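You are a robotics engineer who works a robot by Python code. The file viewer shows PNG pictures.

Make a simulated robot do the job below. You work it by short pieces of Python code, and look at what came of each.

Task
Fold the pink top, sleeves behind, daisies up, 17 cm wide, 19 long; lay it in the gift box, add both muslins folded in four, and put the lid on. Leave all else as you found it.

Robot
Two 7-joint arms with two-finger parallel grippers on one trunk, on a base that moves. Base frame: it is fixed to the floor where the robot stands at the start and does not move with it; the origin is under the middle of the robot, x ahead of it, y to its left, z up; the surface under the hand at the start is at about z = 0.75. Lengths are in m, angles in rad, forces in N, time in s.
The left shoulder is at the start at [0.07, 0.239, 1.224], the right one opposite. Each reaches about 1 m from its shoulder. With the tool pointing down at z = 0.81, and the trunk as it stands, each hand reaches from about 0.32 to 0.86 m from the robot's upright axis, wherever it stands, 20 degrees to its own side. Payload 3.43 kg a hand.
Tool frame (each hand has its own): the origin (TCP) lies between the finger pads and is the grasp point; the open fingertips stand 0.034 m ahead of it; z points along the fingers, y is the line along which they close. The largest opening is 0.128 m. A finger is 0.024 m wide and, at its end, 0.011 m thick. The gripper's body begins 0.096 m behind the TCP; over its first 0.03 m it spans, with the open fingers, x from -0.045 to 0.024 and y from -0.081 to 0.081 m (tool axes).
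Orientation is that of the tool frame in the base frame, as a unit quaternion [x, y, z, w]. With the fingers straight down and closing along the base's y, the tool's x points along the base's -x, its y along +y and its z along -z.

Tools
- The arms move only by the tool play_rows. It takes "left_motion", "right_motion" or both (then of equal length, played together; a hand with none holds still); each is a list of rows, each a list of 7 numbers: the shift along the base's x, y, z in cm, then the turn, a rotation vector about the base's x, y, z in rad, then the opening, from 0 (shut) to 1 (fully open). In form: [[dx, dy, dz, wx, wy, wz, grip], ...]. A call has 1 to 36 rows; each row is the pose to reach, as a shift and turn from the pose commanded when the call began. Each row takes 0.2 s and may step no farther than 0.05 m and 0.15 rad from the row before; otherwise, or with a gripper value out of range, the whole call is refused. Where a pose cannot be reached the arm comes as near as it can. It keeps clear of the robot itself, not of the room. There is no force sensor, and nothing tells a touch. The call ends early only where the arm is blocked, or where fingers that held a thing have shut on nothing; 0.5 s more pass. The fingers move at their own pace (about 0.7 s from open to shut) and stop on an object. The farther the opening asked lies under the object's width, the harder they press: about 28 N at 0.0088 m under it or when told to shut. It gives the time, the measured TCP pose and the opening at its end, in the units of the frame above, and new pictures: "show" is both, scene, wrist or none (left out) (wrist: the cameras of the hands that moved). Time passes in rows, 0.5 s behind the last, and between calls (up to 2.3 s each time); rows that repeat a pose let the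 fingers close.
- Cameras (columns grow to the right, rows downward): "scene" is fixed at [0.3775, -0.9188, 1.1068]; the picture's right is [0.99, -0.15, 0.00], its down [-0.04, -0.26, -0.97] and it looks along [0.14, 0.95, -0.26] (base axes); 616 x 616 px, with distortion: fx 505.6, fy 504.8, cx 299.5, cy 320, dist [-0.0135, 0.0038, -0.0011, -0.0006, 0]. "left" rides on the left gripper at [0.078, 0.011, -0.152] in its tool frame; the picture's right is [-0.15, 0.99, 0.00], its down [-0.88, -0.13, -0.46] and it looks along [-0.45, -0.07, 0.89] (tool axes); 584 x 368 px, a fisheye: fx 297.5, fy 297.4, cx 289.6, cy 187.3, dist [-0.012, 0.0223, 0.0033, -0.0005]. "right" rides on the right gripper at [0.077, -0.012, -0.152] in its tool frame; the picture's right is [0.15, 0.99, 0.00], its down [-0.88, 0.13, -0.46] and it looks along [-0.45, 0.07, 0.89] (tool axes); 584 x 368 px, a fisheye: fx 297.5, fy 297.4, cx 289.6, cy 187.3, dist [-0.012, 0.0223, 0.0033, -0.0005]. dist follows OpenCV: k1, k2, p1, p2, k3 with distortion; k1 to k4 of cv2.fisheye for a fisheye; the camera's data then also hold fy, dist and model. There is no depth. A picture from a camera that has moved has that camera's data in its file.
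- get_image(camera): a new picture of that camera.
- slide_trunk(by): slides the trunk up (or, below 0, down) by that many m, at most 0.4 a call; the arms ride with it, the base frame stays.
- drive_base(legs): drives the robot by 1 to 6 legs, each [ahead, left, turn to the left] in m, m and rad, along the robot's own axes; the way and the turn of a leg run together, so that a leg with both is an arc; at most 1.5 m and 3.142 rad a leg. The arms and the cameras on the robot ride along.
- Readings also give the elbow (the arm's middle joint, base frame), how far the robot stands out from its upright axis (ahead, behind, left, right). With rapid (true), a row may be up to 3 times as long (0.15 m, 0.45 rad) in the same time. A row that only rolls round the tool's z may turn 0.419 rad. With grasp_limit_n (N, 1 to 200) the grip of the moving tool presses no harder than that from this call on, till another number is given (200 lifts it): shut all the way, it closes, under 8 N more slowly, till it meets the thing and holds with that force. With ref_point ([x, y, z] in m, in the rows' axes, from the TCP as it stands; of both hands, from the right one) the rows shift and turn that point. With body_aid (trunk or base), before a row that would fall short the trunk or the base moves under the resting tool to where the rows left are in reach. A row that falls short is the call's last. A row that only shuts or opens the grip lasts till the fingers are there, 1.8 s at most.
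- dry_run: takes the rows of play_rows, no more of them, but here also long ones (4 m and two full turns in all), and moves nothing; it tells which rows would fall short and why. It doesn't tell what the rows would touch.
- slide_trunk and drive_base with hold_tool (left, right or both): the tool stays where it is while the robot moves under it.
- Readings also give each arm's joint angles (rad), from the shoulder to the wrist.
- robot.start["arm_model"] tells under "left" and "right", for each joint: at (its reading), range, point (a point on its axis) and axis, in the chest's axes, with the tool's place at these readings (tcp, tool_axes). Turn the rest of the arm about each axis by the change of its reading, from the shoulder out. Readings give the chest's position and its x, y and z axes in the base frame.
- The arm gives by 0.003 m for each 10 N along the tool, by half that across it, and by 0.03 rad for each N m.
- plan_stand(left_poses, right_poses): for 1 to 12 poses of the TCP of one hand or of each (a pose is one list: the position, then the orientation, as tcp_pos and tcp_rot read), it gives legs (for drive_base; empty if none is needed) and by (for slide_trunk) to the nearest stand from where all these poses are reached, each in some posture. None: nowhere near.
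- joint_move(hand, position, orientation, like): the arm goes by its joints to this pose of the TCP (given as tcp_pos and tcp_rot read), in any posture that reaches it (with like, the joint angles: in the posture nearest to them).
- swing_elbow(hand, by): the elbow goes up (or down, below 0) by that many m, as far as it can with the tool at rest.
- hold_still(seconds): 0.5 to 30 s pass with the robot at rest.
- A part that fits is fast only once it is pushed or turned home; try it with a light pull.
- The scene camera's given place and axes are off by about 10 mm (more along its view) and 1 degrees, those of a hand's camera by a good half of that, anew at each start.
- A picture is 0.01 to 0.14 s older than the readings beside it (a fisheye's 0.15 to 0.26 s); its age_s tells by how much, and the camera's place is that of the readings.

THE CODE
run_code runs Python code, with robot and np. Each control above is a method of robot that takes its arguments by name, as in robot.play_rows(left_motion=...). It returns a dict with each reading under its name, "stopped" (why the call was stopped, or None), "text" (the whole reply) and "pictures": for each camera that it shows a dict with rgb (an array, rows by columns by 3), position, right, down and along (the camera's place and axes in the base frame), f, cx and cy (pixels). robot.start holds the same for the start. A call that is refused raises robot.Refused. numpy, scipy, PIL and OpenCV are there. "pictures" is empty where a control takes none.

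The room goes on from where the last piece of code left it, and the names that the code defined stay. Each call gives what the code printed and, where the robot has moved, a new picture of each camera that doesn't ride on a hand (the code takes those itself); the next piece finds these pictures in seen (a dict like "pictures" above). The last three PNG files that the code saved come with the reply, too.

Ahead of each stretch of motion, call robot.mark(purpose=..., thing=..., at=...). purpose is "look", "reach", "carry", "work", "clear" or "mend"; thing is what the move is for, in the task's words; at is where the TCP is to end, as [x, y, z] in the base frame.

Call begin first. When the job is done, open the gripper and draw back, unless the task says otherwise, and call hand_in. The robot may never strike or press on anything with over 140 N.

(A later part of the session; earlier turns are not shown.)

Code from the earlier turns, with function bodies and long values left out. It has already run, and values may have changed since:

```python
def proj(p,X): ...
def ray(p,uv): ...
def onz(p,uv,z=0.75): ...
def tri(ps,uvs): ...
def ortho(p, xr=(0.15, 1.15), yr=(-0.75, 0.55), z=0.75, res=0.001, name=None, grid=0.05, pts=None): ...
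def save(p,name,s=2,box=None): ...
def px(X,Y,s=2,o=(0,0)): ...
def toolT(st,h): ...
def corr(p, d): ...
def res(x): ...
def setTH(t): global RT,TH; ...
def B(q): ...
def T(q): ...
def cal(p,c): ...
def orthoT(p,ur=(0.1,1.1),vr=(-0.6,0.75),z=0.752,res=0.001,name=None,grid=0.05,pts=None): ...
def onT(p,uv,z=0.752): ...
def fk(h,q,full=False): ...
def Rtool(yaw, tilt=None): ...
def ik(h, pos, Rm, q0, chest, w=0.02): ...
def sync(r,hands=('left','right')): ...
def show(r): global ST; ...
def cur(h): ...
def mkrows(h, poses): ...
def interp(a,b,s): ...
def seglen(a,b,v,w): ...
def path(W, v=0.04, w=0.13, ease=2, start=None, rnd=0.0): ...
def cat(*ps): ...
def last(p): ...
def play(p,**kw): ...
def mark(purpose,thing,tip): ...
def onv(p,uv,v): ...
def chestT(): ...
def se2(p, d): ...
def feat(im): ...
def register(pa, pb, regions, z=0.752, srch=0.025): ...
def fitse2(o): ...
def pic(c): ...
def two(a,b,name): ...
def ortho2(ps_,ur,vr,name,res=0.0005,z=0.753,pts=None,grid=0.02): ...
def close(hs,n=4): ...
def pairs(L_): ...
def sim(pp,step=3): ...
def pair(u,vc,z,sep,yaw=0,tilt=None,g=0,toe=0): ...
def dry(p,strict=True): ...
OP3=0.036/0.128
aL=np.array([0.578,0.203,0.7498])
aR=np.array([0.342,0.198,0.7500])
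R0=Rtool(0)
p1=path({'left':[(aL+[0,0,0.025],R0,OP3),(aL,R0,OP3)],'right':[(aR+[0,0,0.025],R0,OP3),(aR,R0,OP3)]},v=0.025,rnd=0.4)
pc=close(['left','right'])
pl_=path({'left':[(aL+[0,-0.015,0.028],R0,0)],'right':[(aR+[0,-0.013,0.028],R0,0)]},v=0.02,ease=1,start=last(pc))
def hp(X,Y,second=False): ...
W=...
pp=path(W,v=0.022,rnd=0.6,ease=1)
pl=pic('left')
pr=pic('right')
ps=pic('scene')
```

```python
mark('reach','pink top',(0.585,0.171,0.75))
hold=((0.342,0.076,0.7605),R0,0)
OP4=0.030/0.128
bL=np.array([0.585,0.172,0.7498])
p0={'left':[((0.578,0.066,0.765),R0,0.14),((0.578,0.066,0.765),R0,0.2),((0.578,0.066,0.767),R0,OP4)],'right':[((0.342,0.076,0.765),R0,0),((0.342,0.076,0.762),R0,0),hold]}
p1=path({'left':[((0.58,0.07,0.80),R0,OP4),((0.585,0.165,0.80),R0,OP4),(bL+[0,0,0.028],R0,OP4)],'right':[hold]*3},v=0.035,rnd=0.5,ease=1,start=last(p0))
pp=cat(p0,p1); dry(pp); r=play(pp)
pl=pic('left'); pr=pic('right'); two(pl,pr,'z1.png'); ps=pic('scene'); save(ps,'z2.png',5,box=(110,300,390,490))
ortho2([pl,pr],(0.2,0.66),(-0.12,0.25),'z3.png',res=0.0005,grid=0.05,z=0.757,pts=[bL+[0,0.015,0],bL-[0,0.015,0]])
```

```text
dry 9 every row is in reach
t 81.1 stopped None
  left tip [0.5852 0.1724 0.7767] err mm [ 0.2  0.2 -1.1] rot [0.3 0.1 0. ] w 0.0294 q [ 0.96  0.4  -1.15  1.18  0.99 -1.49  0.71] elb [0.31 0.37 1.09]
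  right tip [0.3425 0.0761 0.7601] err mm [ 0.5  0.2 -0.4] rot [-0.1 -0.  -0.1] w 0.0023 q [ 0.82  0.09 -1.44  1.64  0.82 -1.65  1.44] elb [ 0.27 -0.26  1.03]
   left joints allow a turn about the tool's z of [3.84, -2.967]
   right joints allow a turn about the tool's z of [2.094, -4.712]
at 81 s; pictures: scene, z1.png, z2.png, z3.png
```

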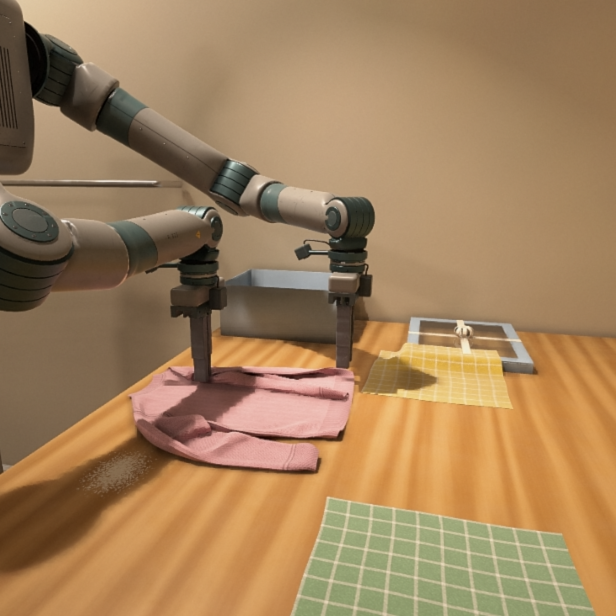

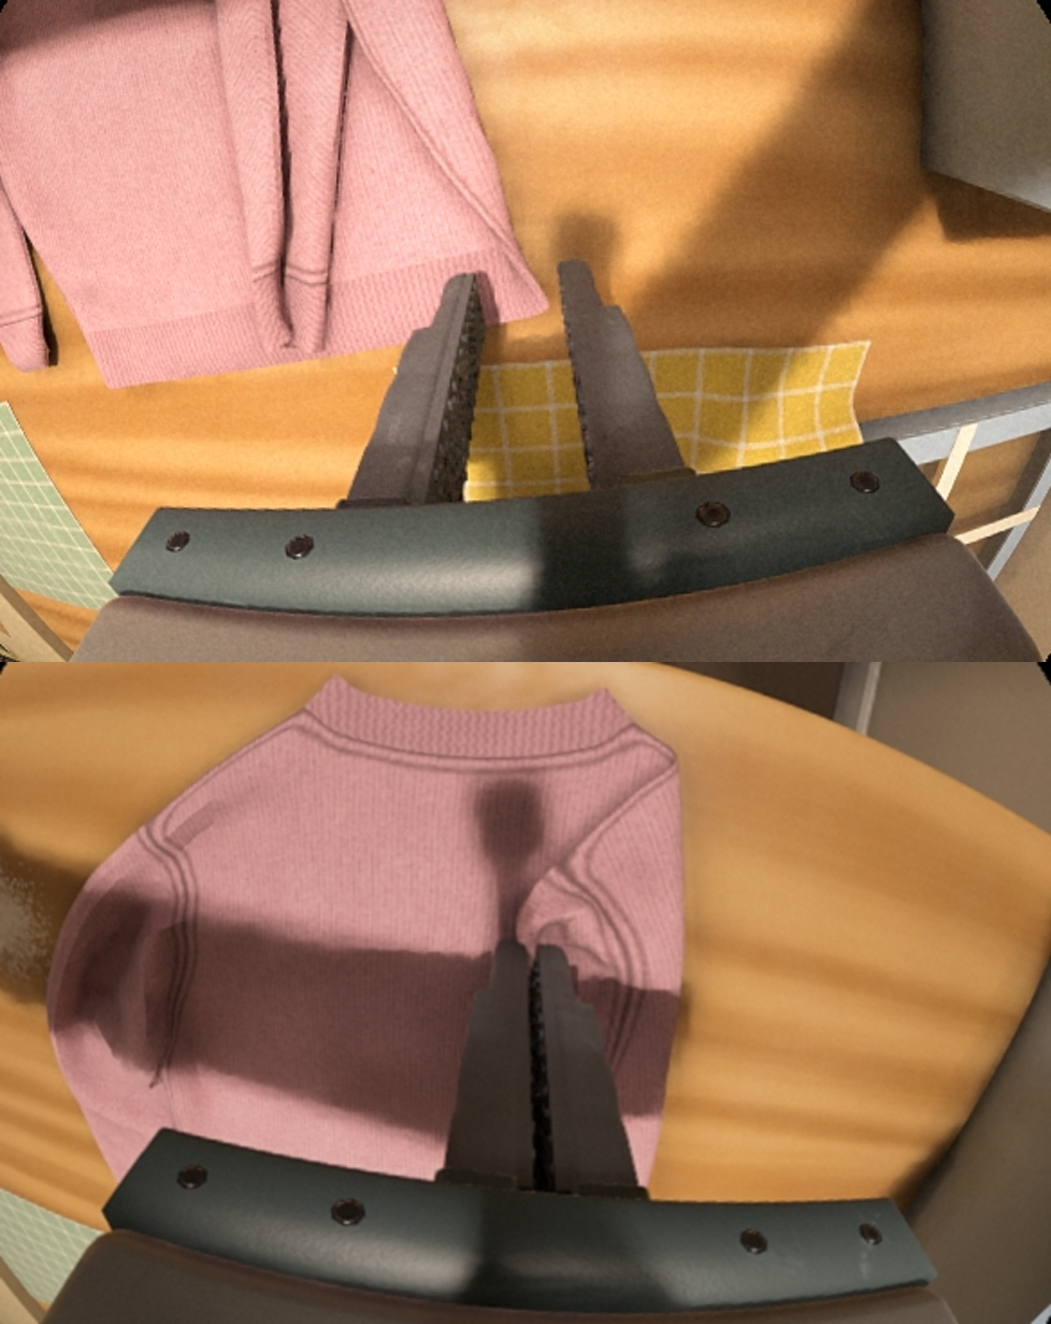

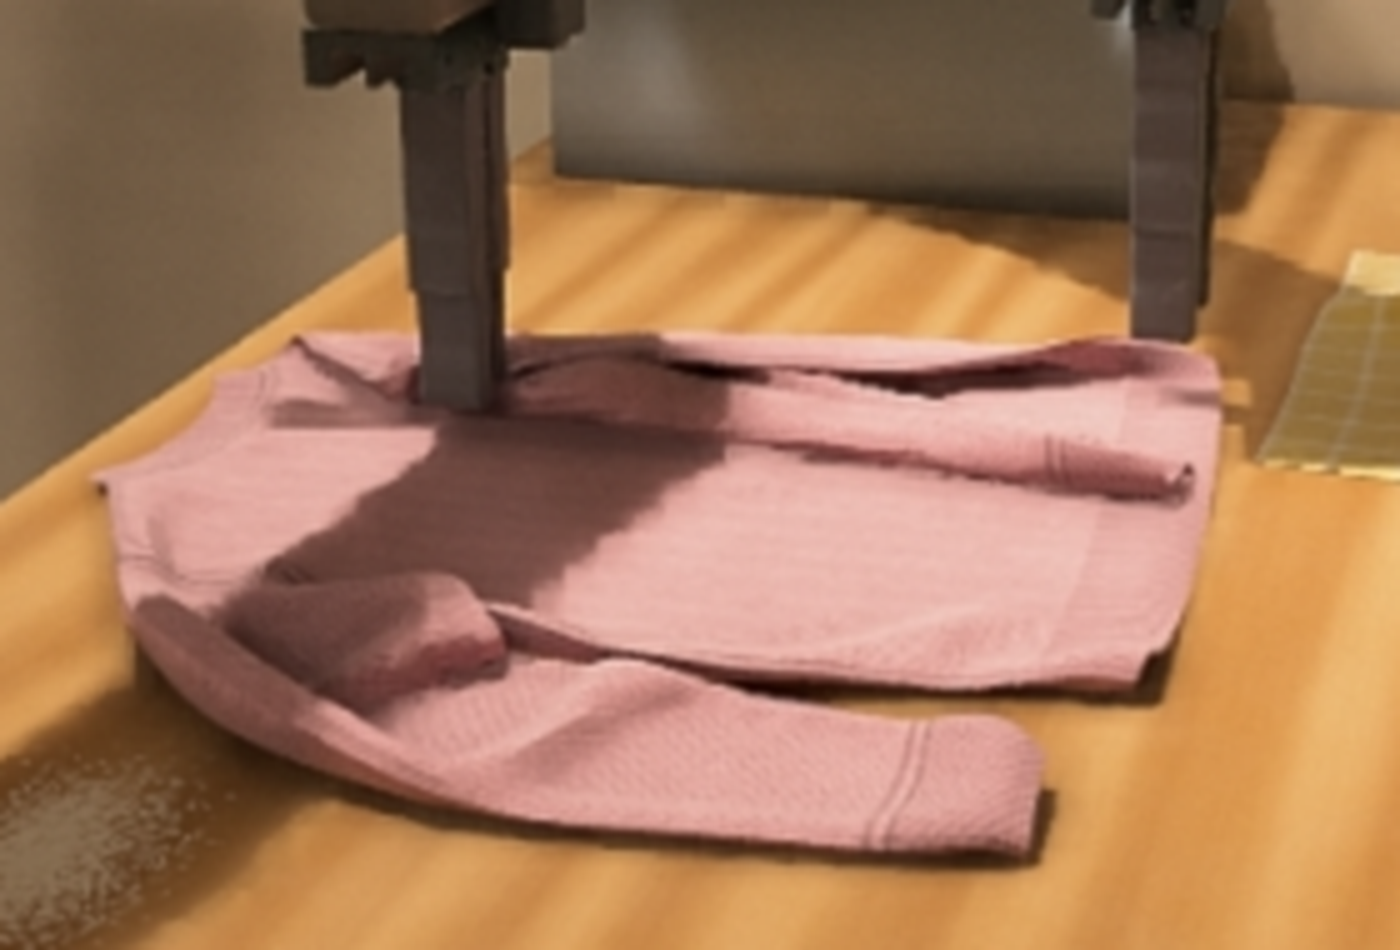

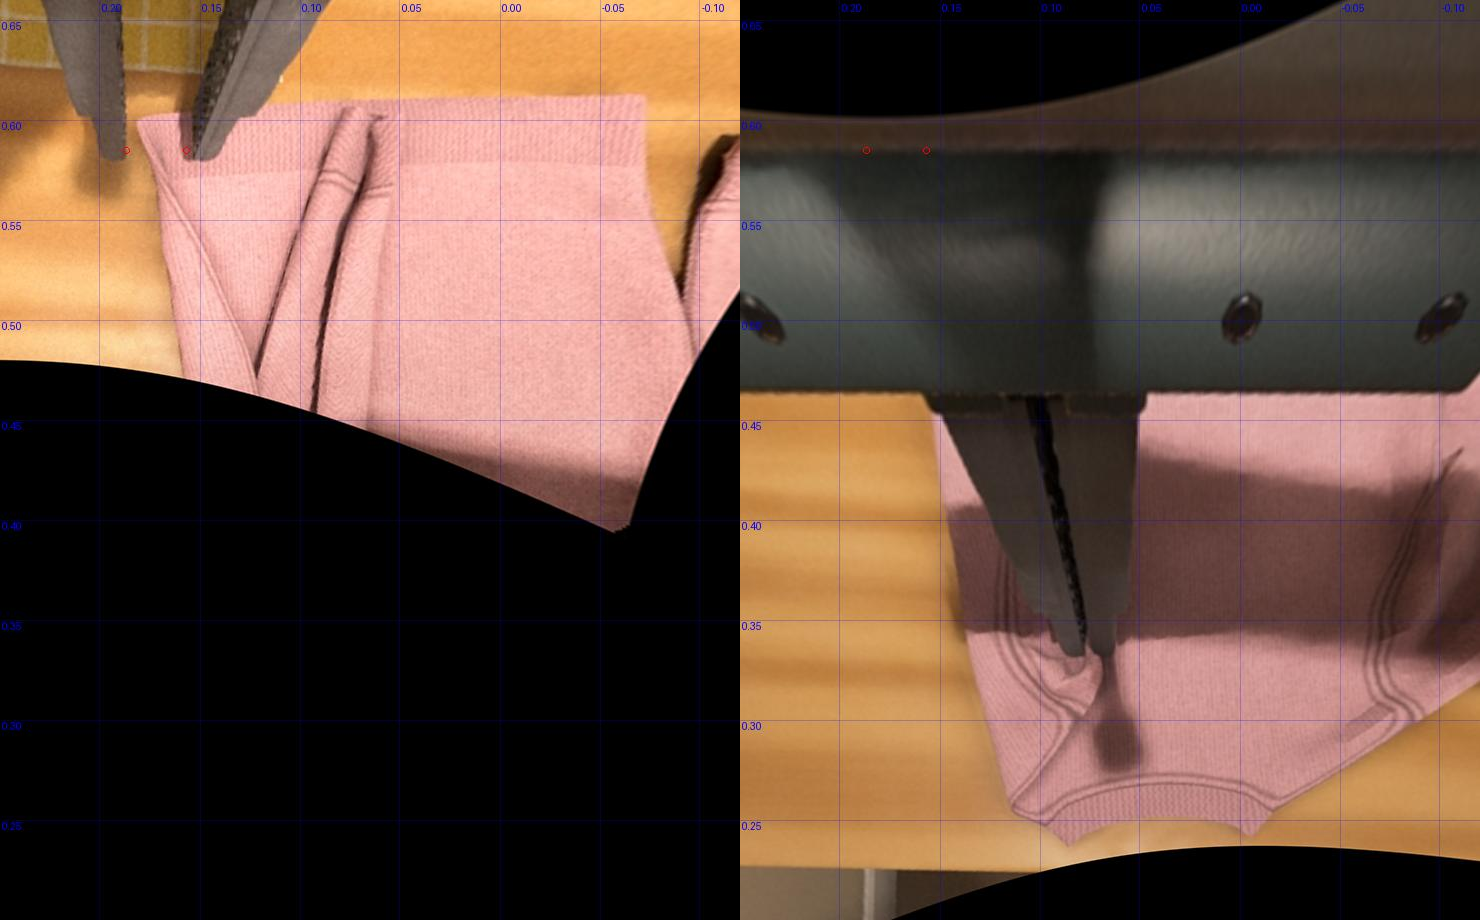

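```python
def close_asym(p,Rm,g,inner,n=3):
    # close while the finger on the 'inner' side (unit vector from the middle to it) stays in place
    w=g*0.128; out=[]; ws=list(np.linspace(w,0.014,n+1)[1:])+[0.004]
    gs=[g]+[x/0.128 for x in ws[:-1]]+[0,0,0]
    for i,gg in enumerate(gs):
        wi=ws[min(i,len(ws)-1)]; out.append((np.asarray(p)+np.asarray(inner)*(w-wi)/2,Rm,gg))
    return out
mark('work','pink top',(0.585,0.112,0.765))
bL=np.array([0.583,0.174,0.7512])
p1=path({'left':[(bL,R0,OP4)],'right':[hold]},v=0.016,ease=1)
c=close_asym(bL,R0,OP4,[0,-1,0]); p2={'left':c,'right':[hold]*len(c)}
Rl=lambda a:Rtool(0,[a,0,0])
print(Rl(20)[:,2])
W={'left':[((0.583,0.157,0.767),Rl(4),0),((0.583,0.14,0.777),Rl(10),0),((0.583,0.122,0.775),Rl(16),0),((0.583,0.112,0.767),Rl(20),0)],
   'right':[((0.342,0.075,0.764),R0,0),((0.342,0.073,0.768),R0,0),((0.342,0.069,0.768),R0,0),((0.342,0.066,0.765),R0,0)]}
p3=path(W,v=0.016,w=0.1,rnd=0.5,ease=1,start=last(p2))
pp=cat(p1,p2,p3); dry(pp); r=play(pp)
pl=pic('left'); pr=pic('right'); two(pl,pr,'z1.png'); ps=pic('scene'); save(ps,'z2.png',5,box=(110,300,390,490))
ortho2([pl,pr],(0.2,0.66),(-0.12,0.25),'z3.png',res=0.0005,grid=0.05,z=0.757)
```

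```text
[ 0.          0.34202014 -0.93969262]
dry 16 every row is in reach
t 85.7 stopped None
  left tip [0.583  0.112  0.7659] err mm [-0.   0.1 -1. ] rot [-0.  -0.1  0.2] w 0.0023 q [ 1.02  0.1  -1.31  0.93  0.78 -1.65  0.85] elb [0.34 0.24 1.1 ]
  right tip [0.3422 0.0658 0.7641] err mm [ 0.2 -0.1 -0.9] rot [-0.1 -0.  -0.1] w 0.0023 q [ 0.83  0.12 -1.45  1.67  0.83 -1.65  1.45] elb [ 0.27 -0.27  1.03]
   left joints allow a turn about the tool's z of [3.84, -2.443]
   right joints allow a turn about the tool's z of [2.094, -4.887]
at 86 s; pictures: scene, z1.png, z2.png, z3.png
```

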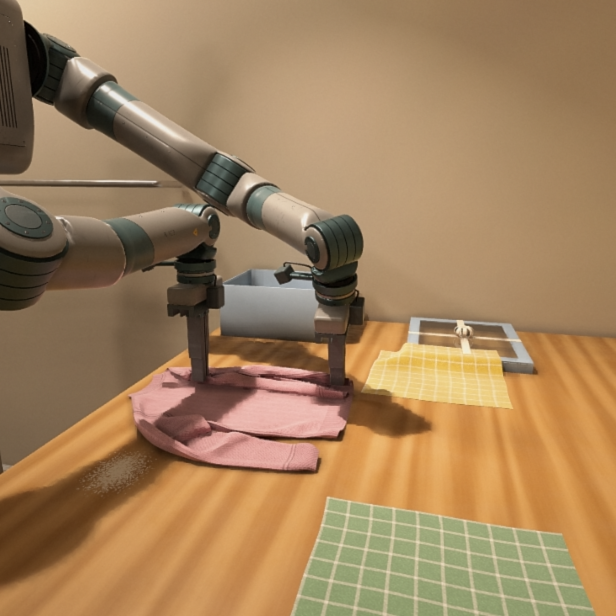

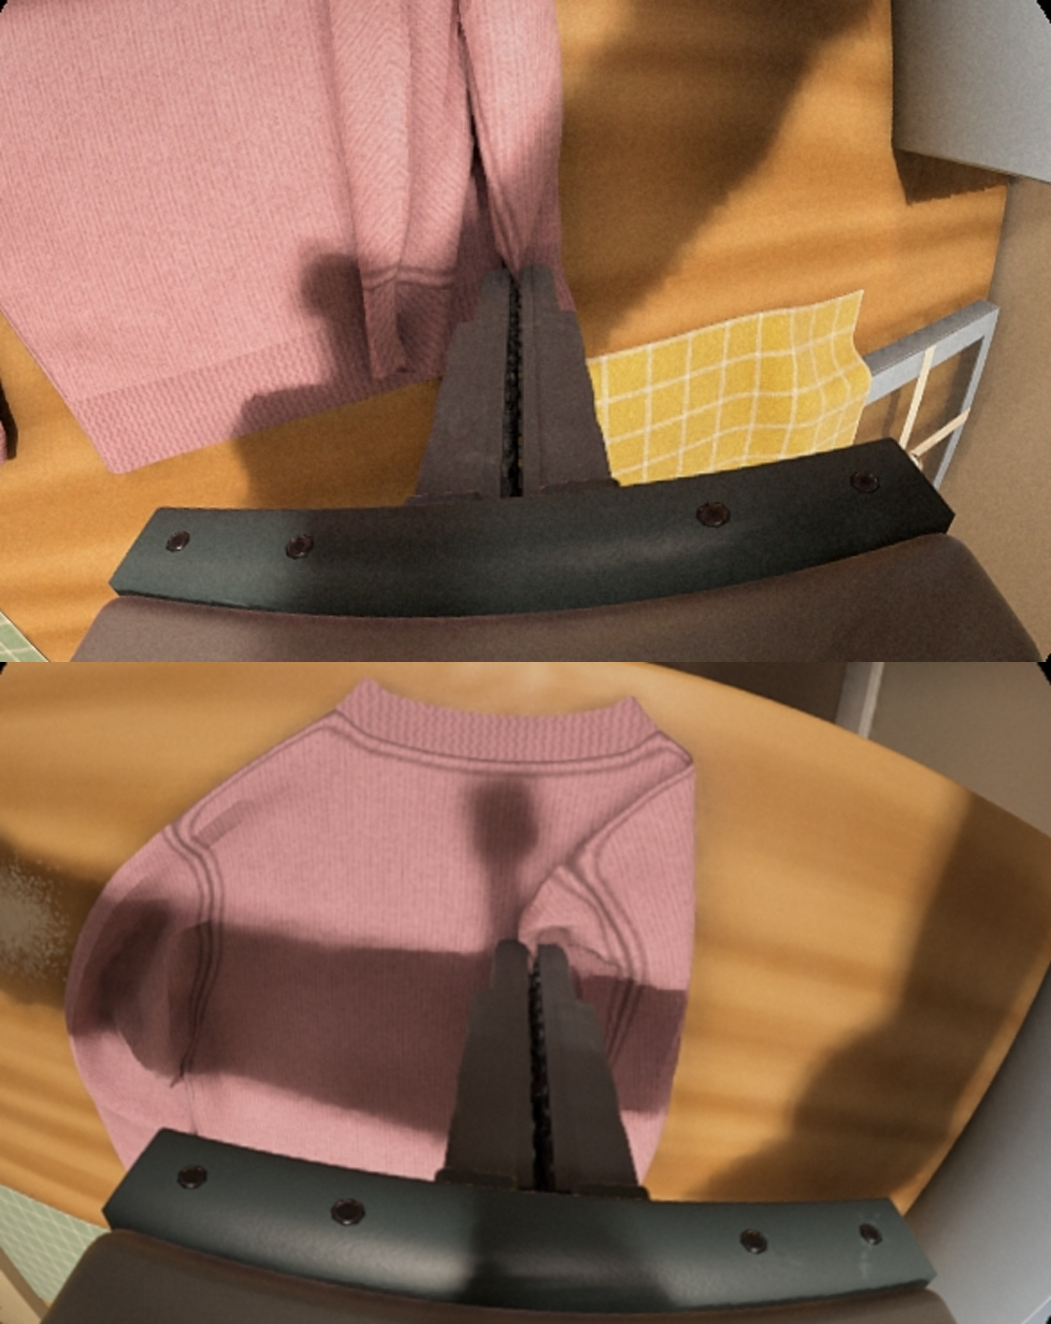

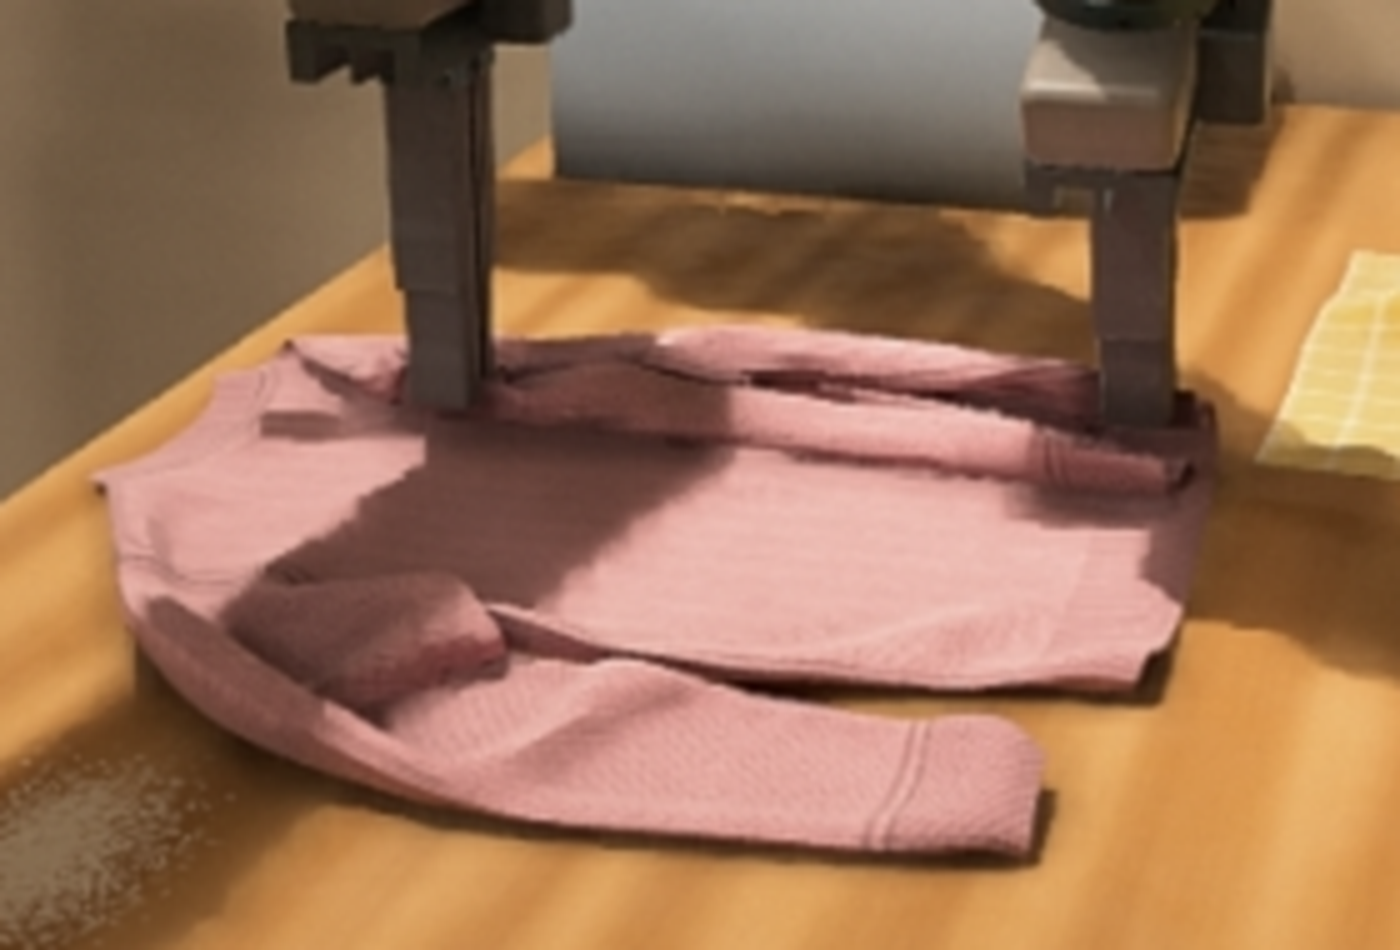

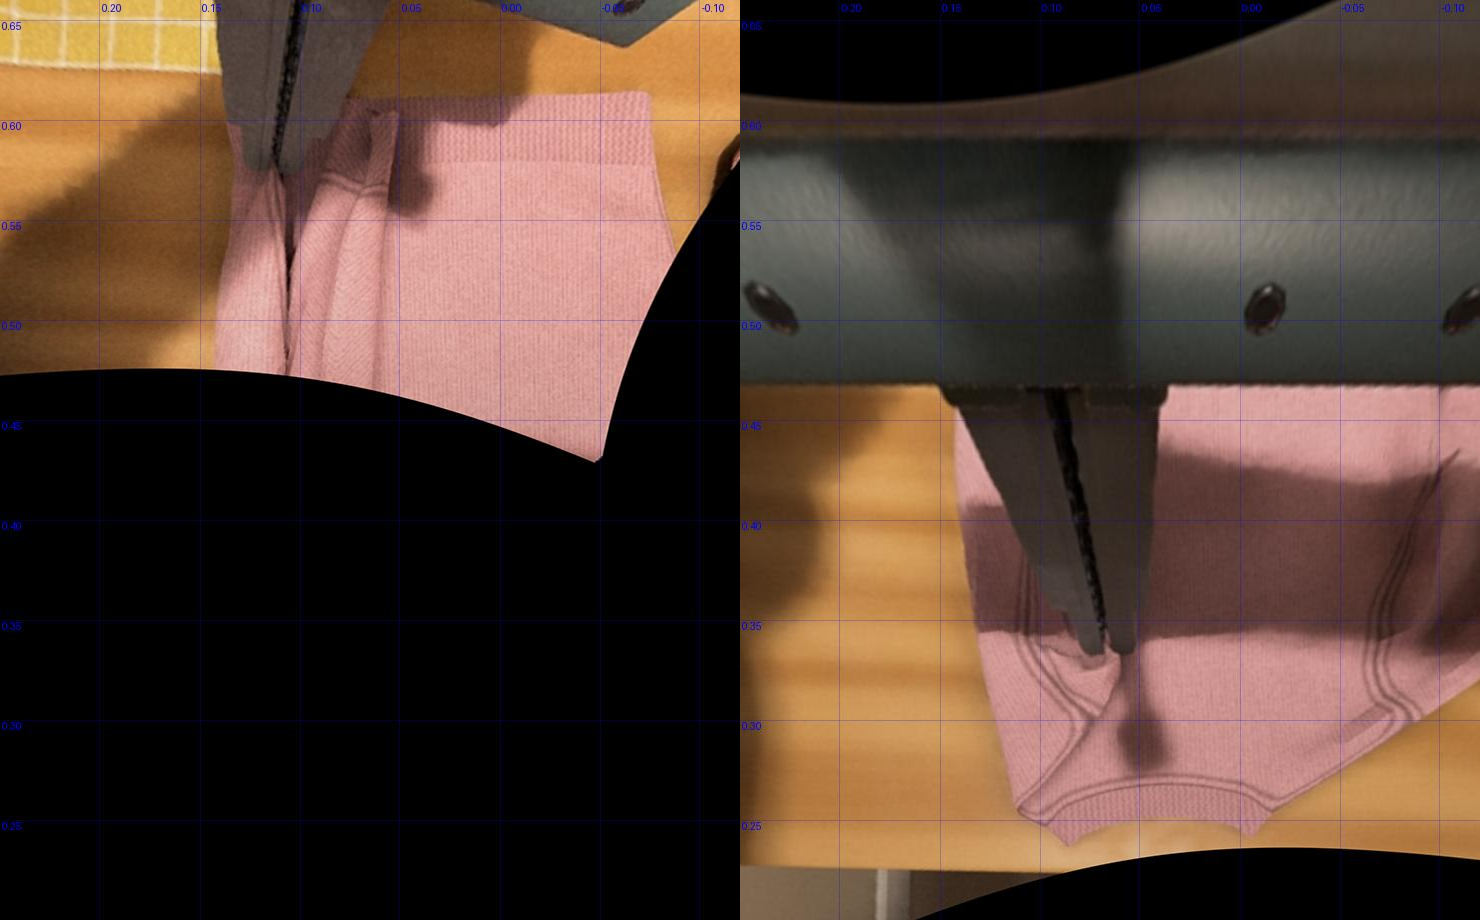

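```python
mark('clear','pink top',(0.58,0.10,0.81))
pL=np.array([0.583,0.112,0.767]); pR=np.array([0.342,0.066,0.765])
p0={'left':[(pL,Rl(20),0.13),(pL+[0,-0.004,0.001],Rl(20),0.2),(pL+[0,-0.007,0.003],Rl(20),0.22)],'right':[(pR,R0,0.13),(pR,R0,0.2),(pR+[0,0,0.002],R0,0.22)]}
W={'left':[((0.58,0.095,0.81),Rl(14),0.25),((0.47,0.13,0.83),R0,OP3),((0.37,0.04,0.83),R0,OP3),((0.355,-0.125,0.82),R0,OP3)],
   'right':[((0.342,0.06,0.81),R0,0.25),((0.40,-0.10,0.83),R0,OP3),((0.54,-0.16,0.83),R0,OP3),((0.565,-0.15,0.82),R0,OP3)]}
p1=path(W,v=0.042,rnd=0.8,start=last(p0))
pp=cat(p0,p1); dry(pp); sim(pp,5)
r=play({h:pp[h][:5] for h in pp}) if False else None
mark('reach','pink top',(0.565,-0.15,0.75))
r=play(pp)
pl=pic('left'); pr=pic('right'); two(pl,pr,'z1.png'); ps=pic('scene'); save(ps,'z2.png',5,box=(110,300,390,490))
ortho2([pl,pr],(0.2,0.66),(-0.22,0.17),'z3.png',res=0.0005,grid=0.05,z=0.757)
```

```text
dry 18 every row is in reach
left q [ 1.18 -0.   -1.74  1.59  1.17 -1.43  1.66] elbow min [0.33 0.21 1.14] max [0.36 0.4  1.18] err 0.0
right q [ 1.21  0.43 -1.58  1.29  1.29 -1.34  0.9 ] elbow min [ 0.32 -0.42  1.1 ] max [ 0.35 -0.27  1.18] err 0.0
t 91.0 stopped None
  left tip [ 0.3547 -0.1251  0.8196] err mm [-0.3 -0.3 -0.4] rot [ 0.4 -0.   0. ] w 0.0344 q [ 0.85  0.01 -1.33  1.63  0.84 -1.79  1.47] elb [0.29 0.2  1.04]
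  right tip [ 0.5653 -0.1502  0.8193] err mm [ 0.3 -0.3 -0.7] rot [ 0.2  0.  -0.1] w 0.0342 q [ 1.05  0.37 -1.25  1.28  1.08 -1.53  0.82] elb [ 0.31 -0.38  1.12]
   left joints allow a turn about the tool's z of [4.712, -1.745]
   right joints allow a turn about the tool's z of [2.443, -3.84]
at 91 s; pictures: scene, z1.png, z2.png, z3.png
```

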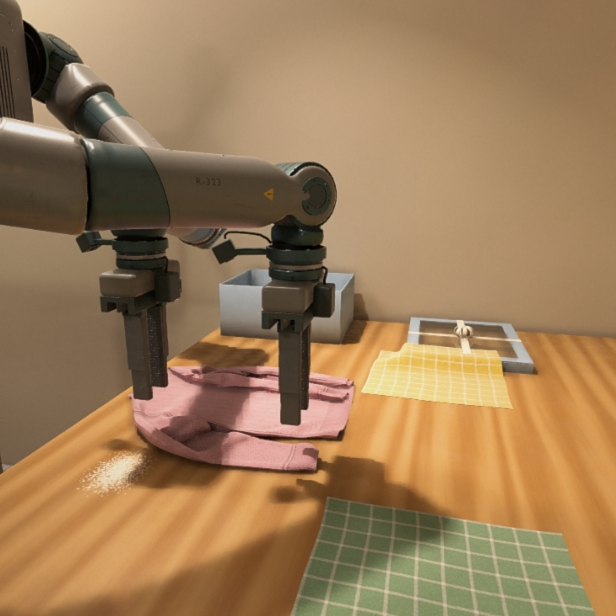

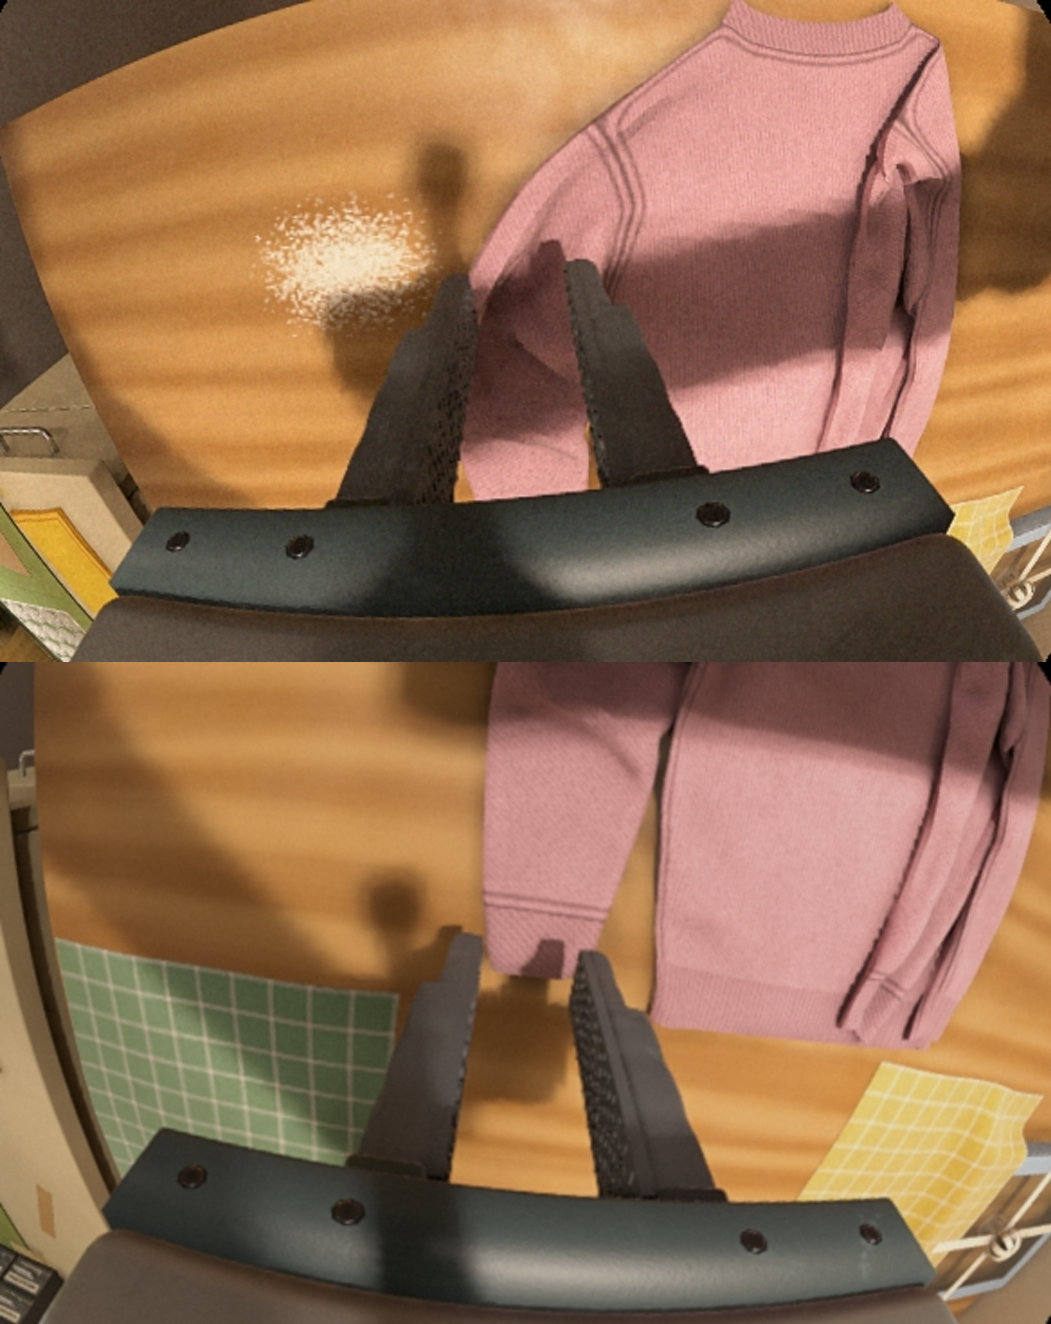

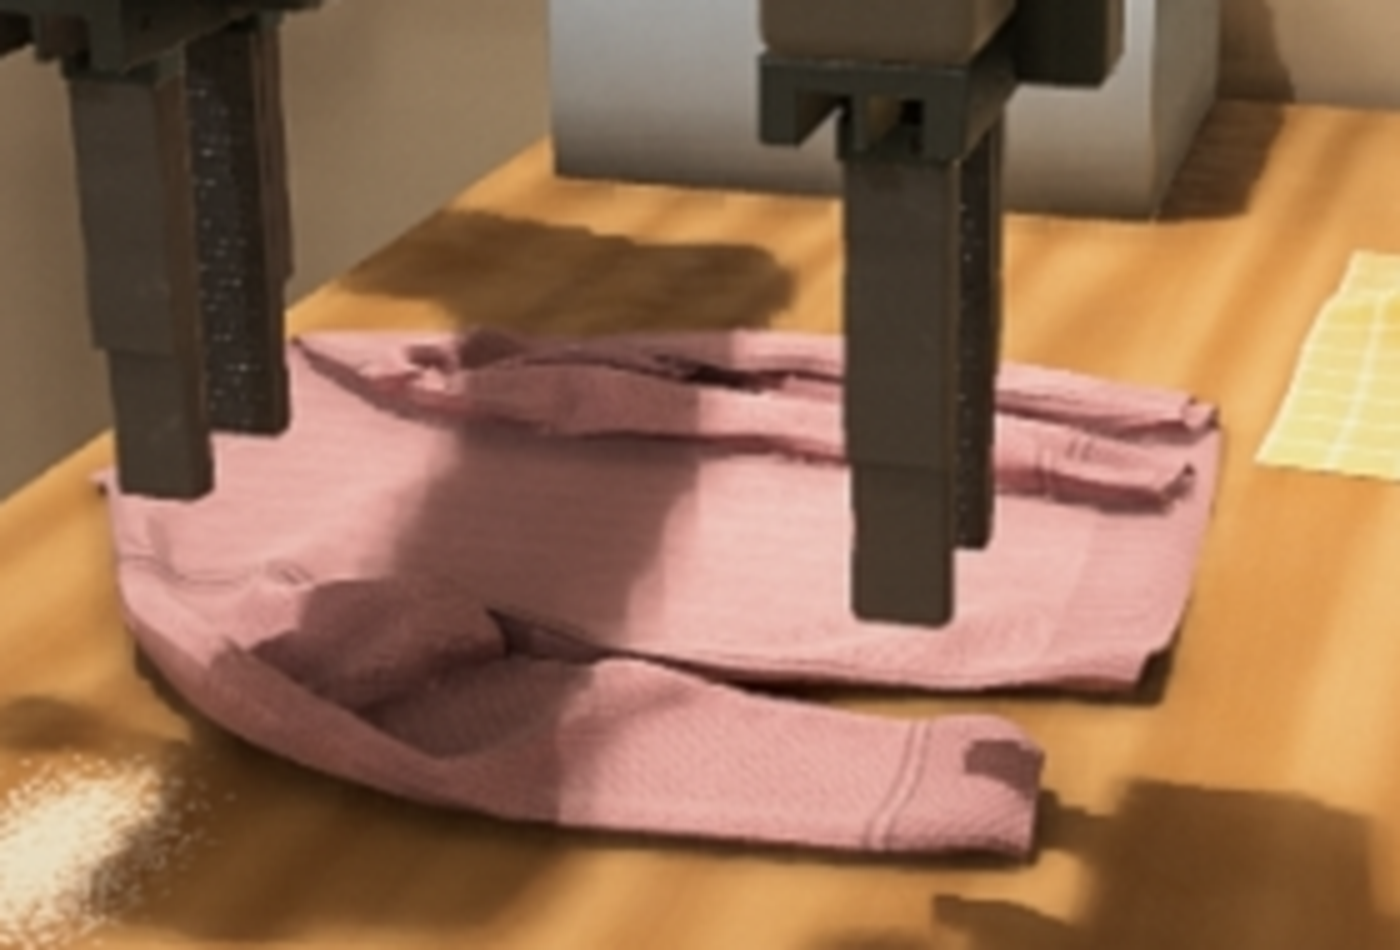

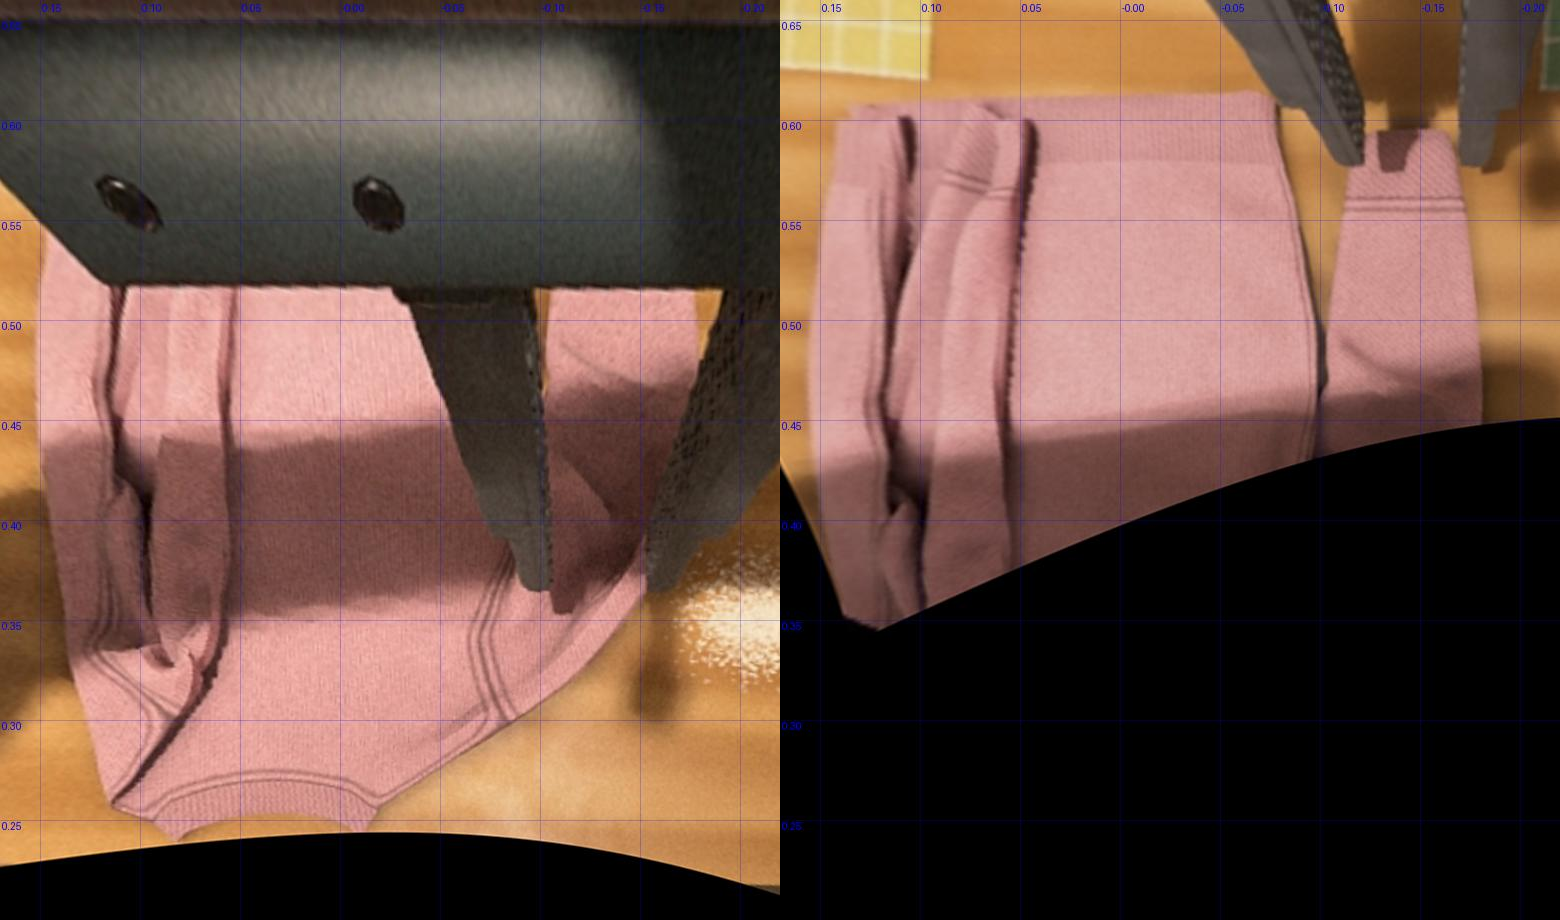

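```python
aL=np.array([0.362,-0.138,0.7503]); aR=np.array([0.553,-0.158,0.7503])
p1=path({'left':[(aL+[0,0,0.03],R0,OP3),(aL,R0,OP3)],'right':[(aR+[0,0,0.03],R0,OP3),(aR,R0,OP3)]},v=0.025,rnd=0.4,ease=1)
mark('work','pink top',(0.553,0.055,0.77))
p2={'left':close_asym(aL,R0,OP3,[0,1,0]),'right':close_asym(aR,R0,OP3,[0,0.3,0])}
p3=path({'left':[((0.362,-0.105,0.785),R0,0)],'right':[((0.553,-0.125,0.79),R0,0)]},v=0.022,ease=1,start=last(p2))
pp=cat(p1,p2,p3); dry(pp); r=play(pp)
pl=pic('left'); pr=pic('right'); two(pl,pr,'z1.png'); ps=pic('scene'); save(ps,'z2.png',5,box=(110,300,390,490))
ortho2([pl,pr],(0.2,0.66),(-0.22,0.17),'z3.png',res=0.0005,grid=0.05,z=0.757)
```

```text
dry 15 every row is in reach
t 99.8 stopped None
  left tip [ 0.362  -0.1052  0.7845] err mm [ 0.  -0.3 -0.5] rot [0.1 0.  0. ] w 0.0042 q [ 0.82  0.06 -1.35  1.6   0.82 -1.71  1.42] elb [0.28 0.22 1.03]
  right tip [ 0.553  -0.1256  0.7895] err mm [-0.  -0.8 -0.5] rot [ 0.2 -0.1  0. ] w 0.0034 q [ 1.01  0.33 -1.28  1.26  1.04 -1.49  0.85] elb [ 0.31 -0.36  1.1 ]
   left joints allow a turn about the tool's z of [4.712, -2.094]
   right joints allow a turn about the tool's z of [2.618, -3.84]
at 100 s; pictures: scene, z1.png, z2.png, z3.png
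```

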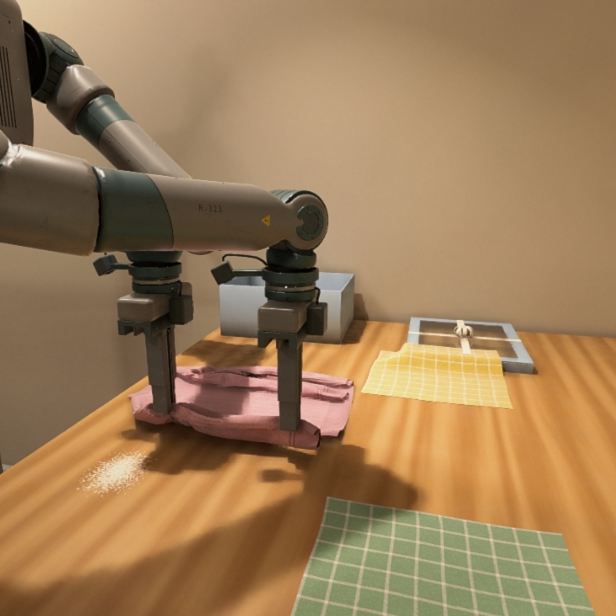

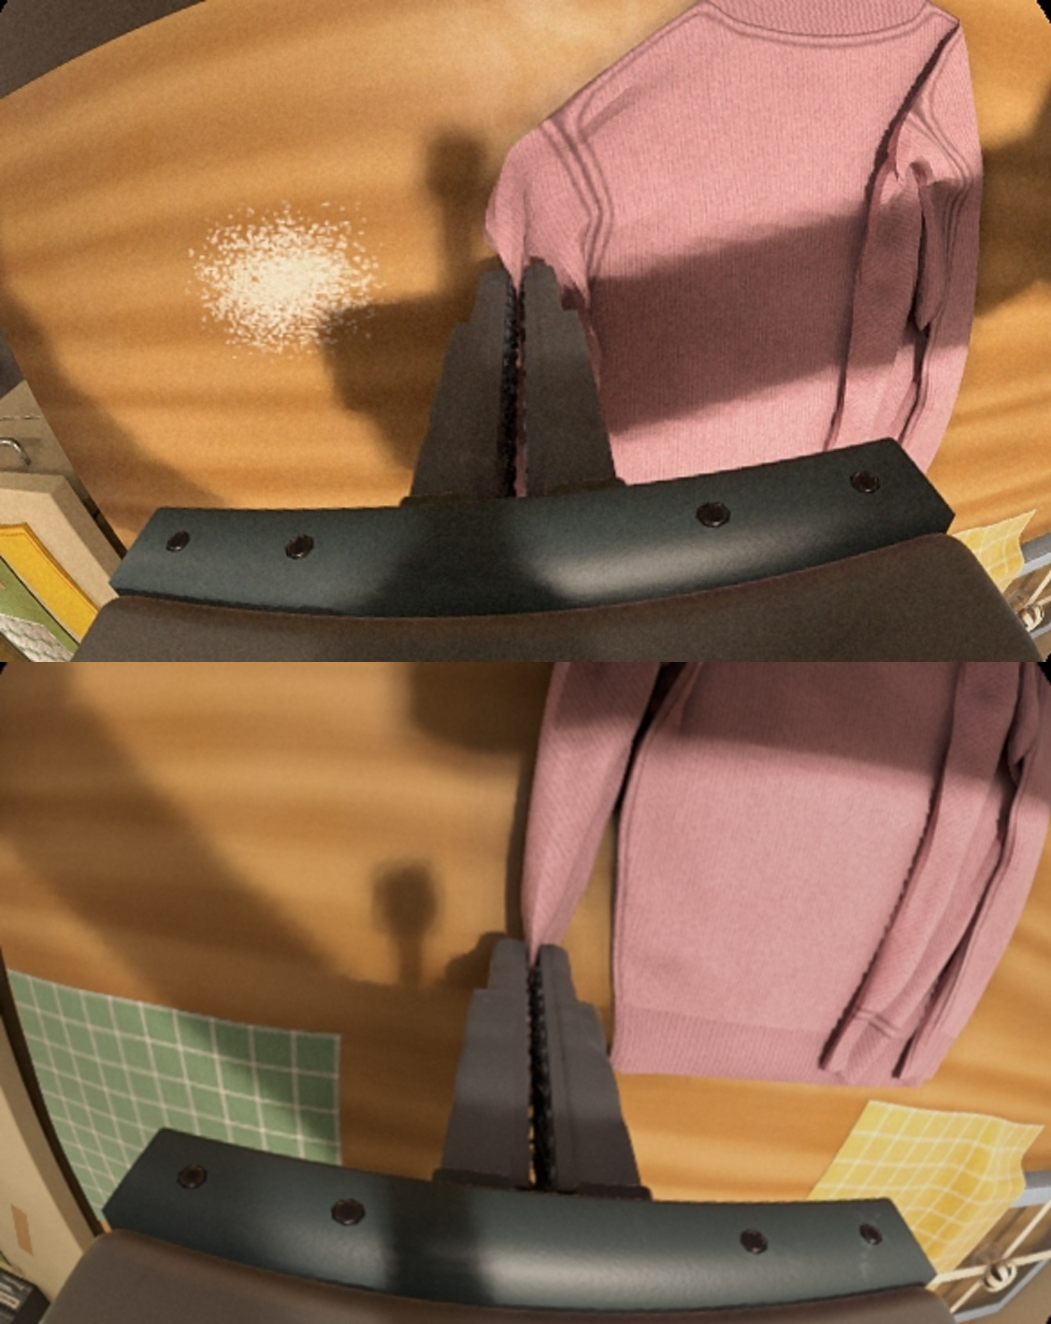

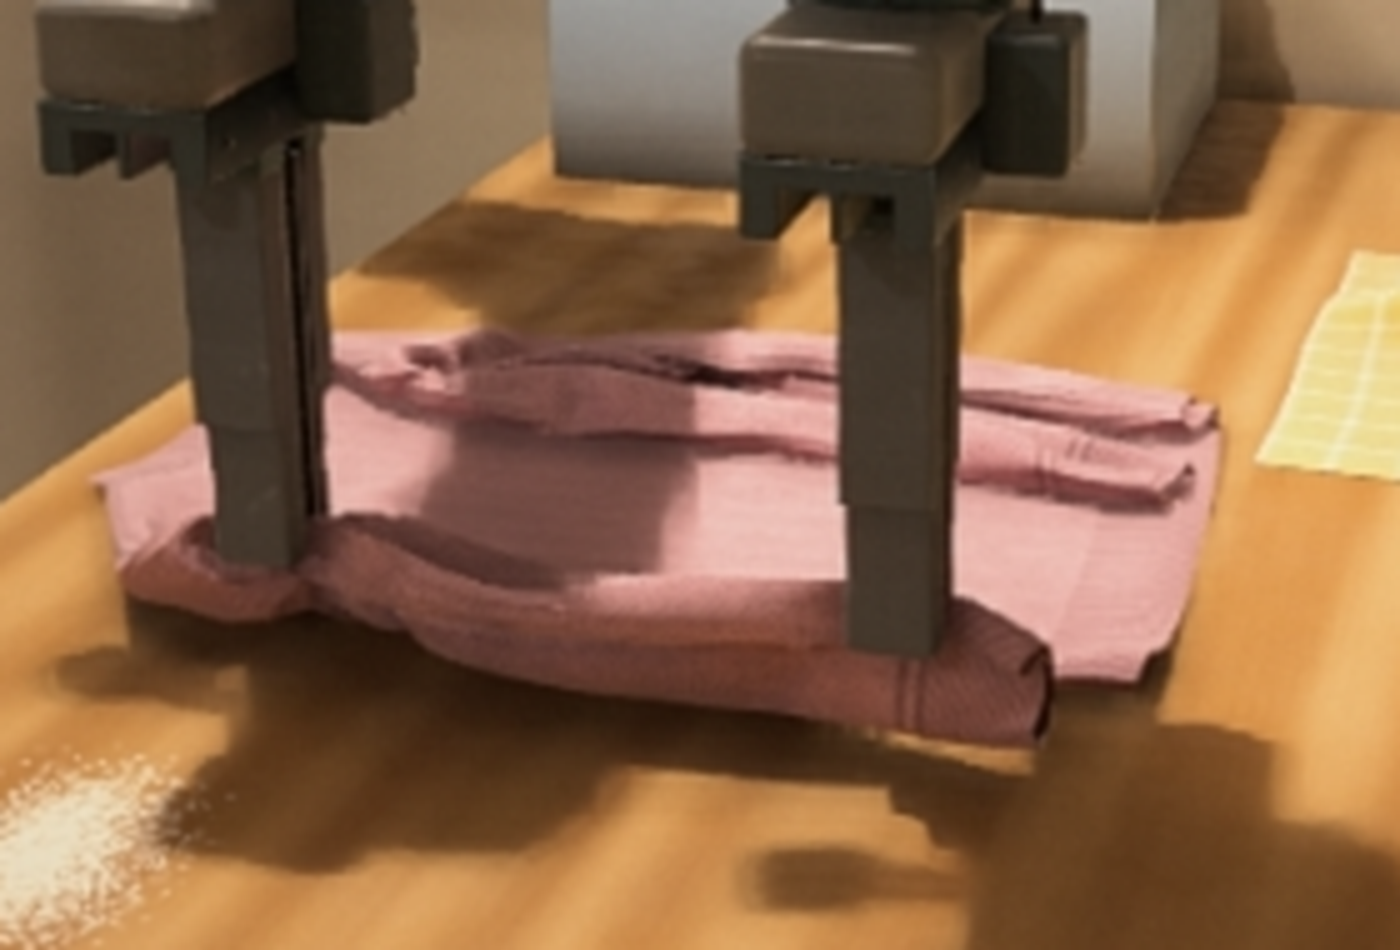

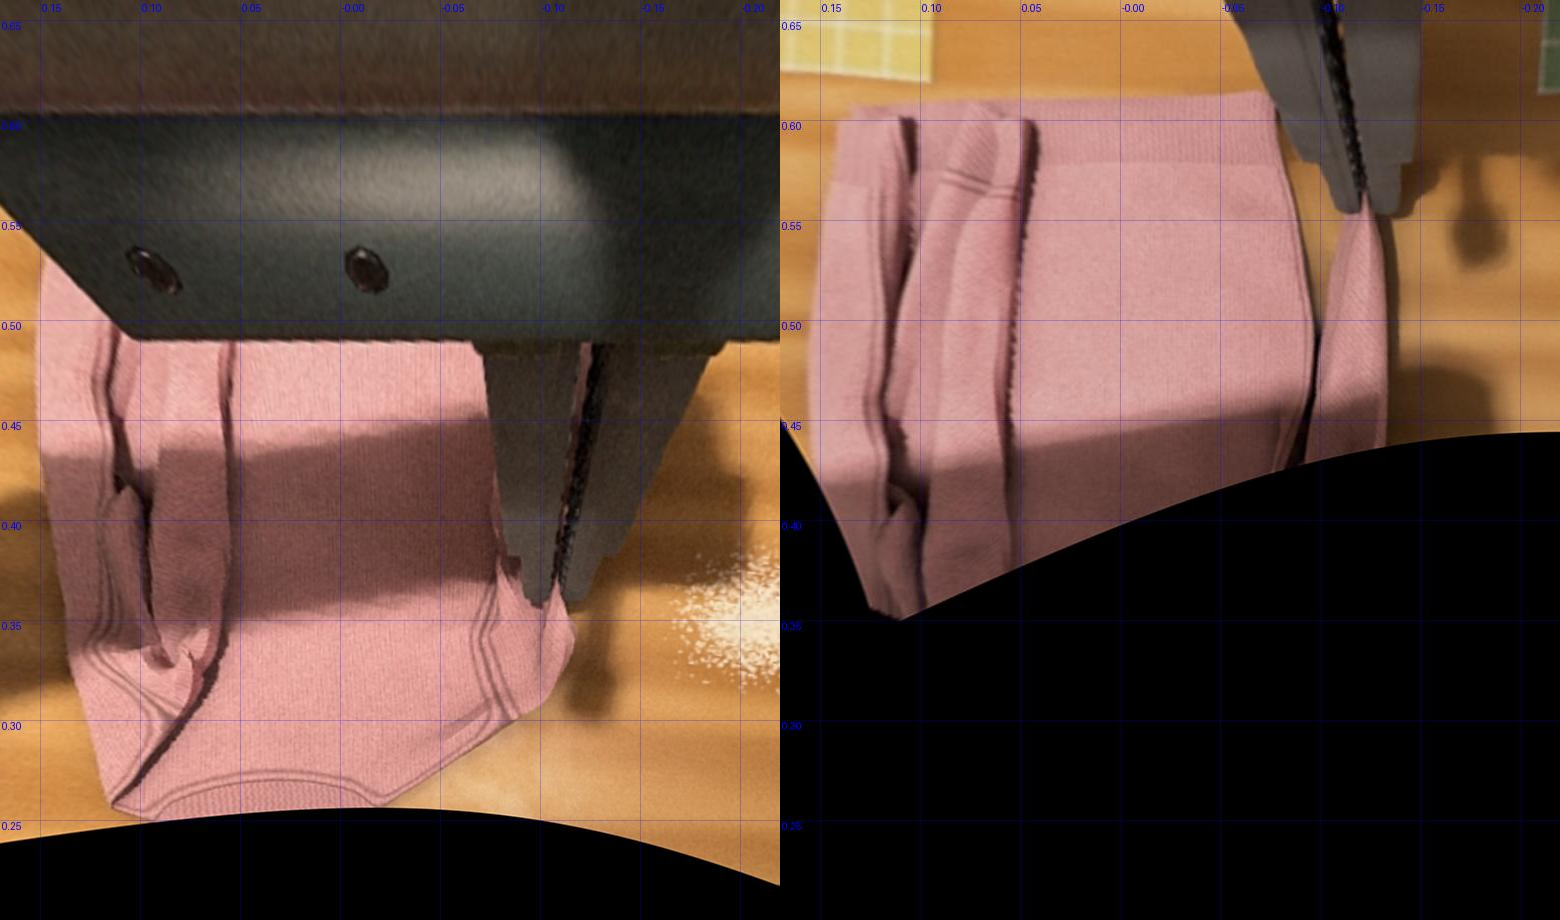

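```python
W={'left':[((0.362,-0.075,0.82),R0,0),((0.362,-0.028,0.835),R0,0),((0.362,0.022,0.82),R0,0),((0.362,0.056,0.782),R0,0)],
   'right':[((0.553,-0.085,0.825),R0,0),((0.555,-0.03,0.84),R0,0),((0.557,0.022,0.822),R0,0),((0.558,0.052,0.78),R0,0)]}
pp=path(W,v=0.024,rnd=0.6,ease=1); dry(pp); r=play(pp)
pl=pic('left'); pr=pic('right'); two(pl,pr,'z1.png'); ps=pic('scene'); save(ps,'z2.png',5,box=(110,300,390,490))
ortho2([pl,pr],(0.2,0.66),(-0.14,0.2),'z3.png',res=0.0005,grid=0.05,z=0.757)
```

```text
dry 11 every row is in reach
t 103.5 stopped None
  left tip [0.3614 0.0556 0.782 ] err mm [-0.6 -0.6 -0. ] rot [ 0.4 -0.   0. ] w 0.0042 q [ 0.82  0.43 -1.36  1.89  0.89 -1.66  1.38] elb [0.27 0.38 1.05]
  right tip [0.5581 0.052  0.779 ] err mm [ 0.  -0.1 -1. ] rot [ 0.1 -0.1  0. ] w 0.0034 q [ 1.04 -0.06 -1.32  0.9   0.98 -1.45  0.9 ] elb [ 0.33 -0.19  1.11]
   left joints allow a turn about the tool's z of [4.887, -2.094]
   right joints allow a turn about the tool's z of [2.443, -3.84]
at 104 s; pictures: scene, z1.png, z2.png, z3.png
```

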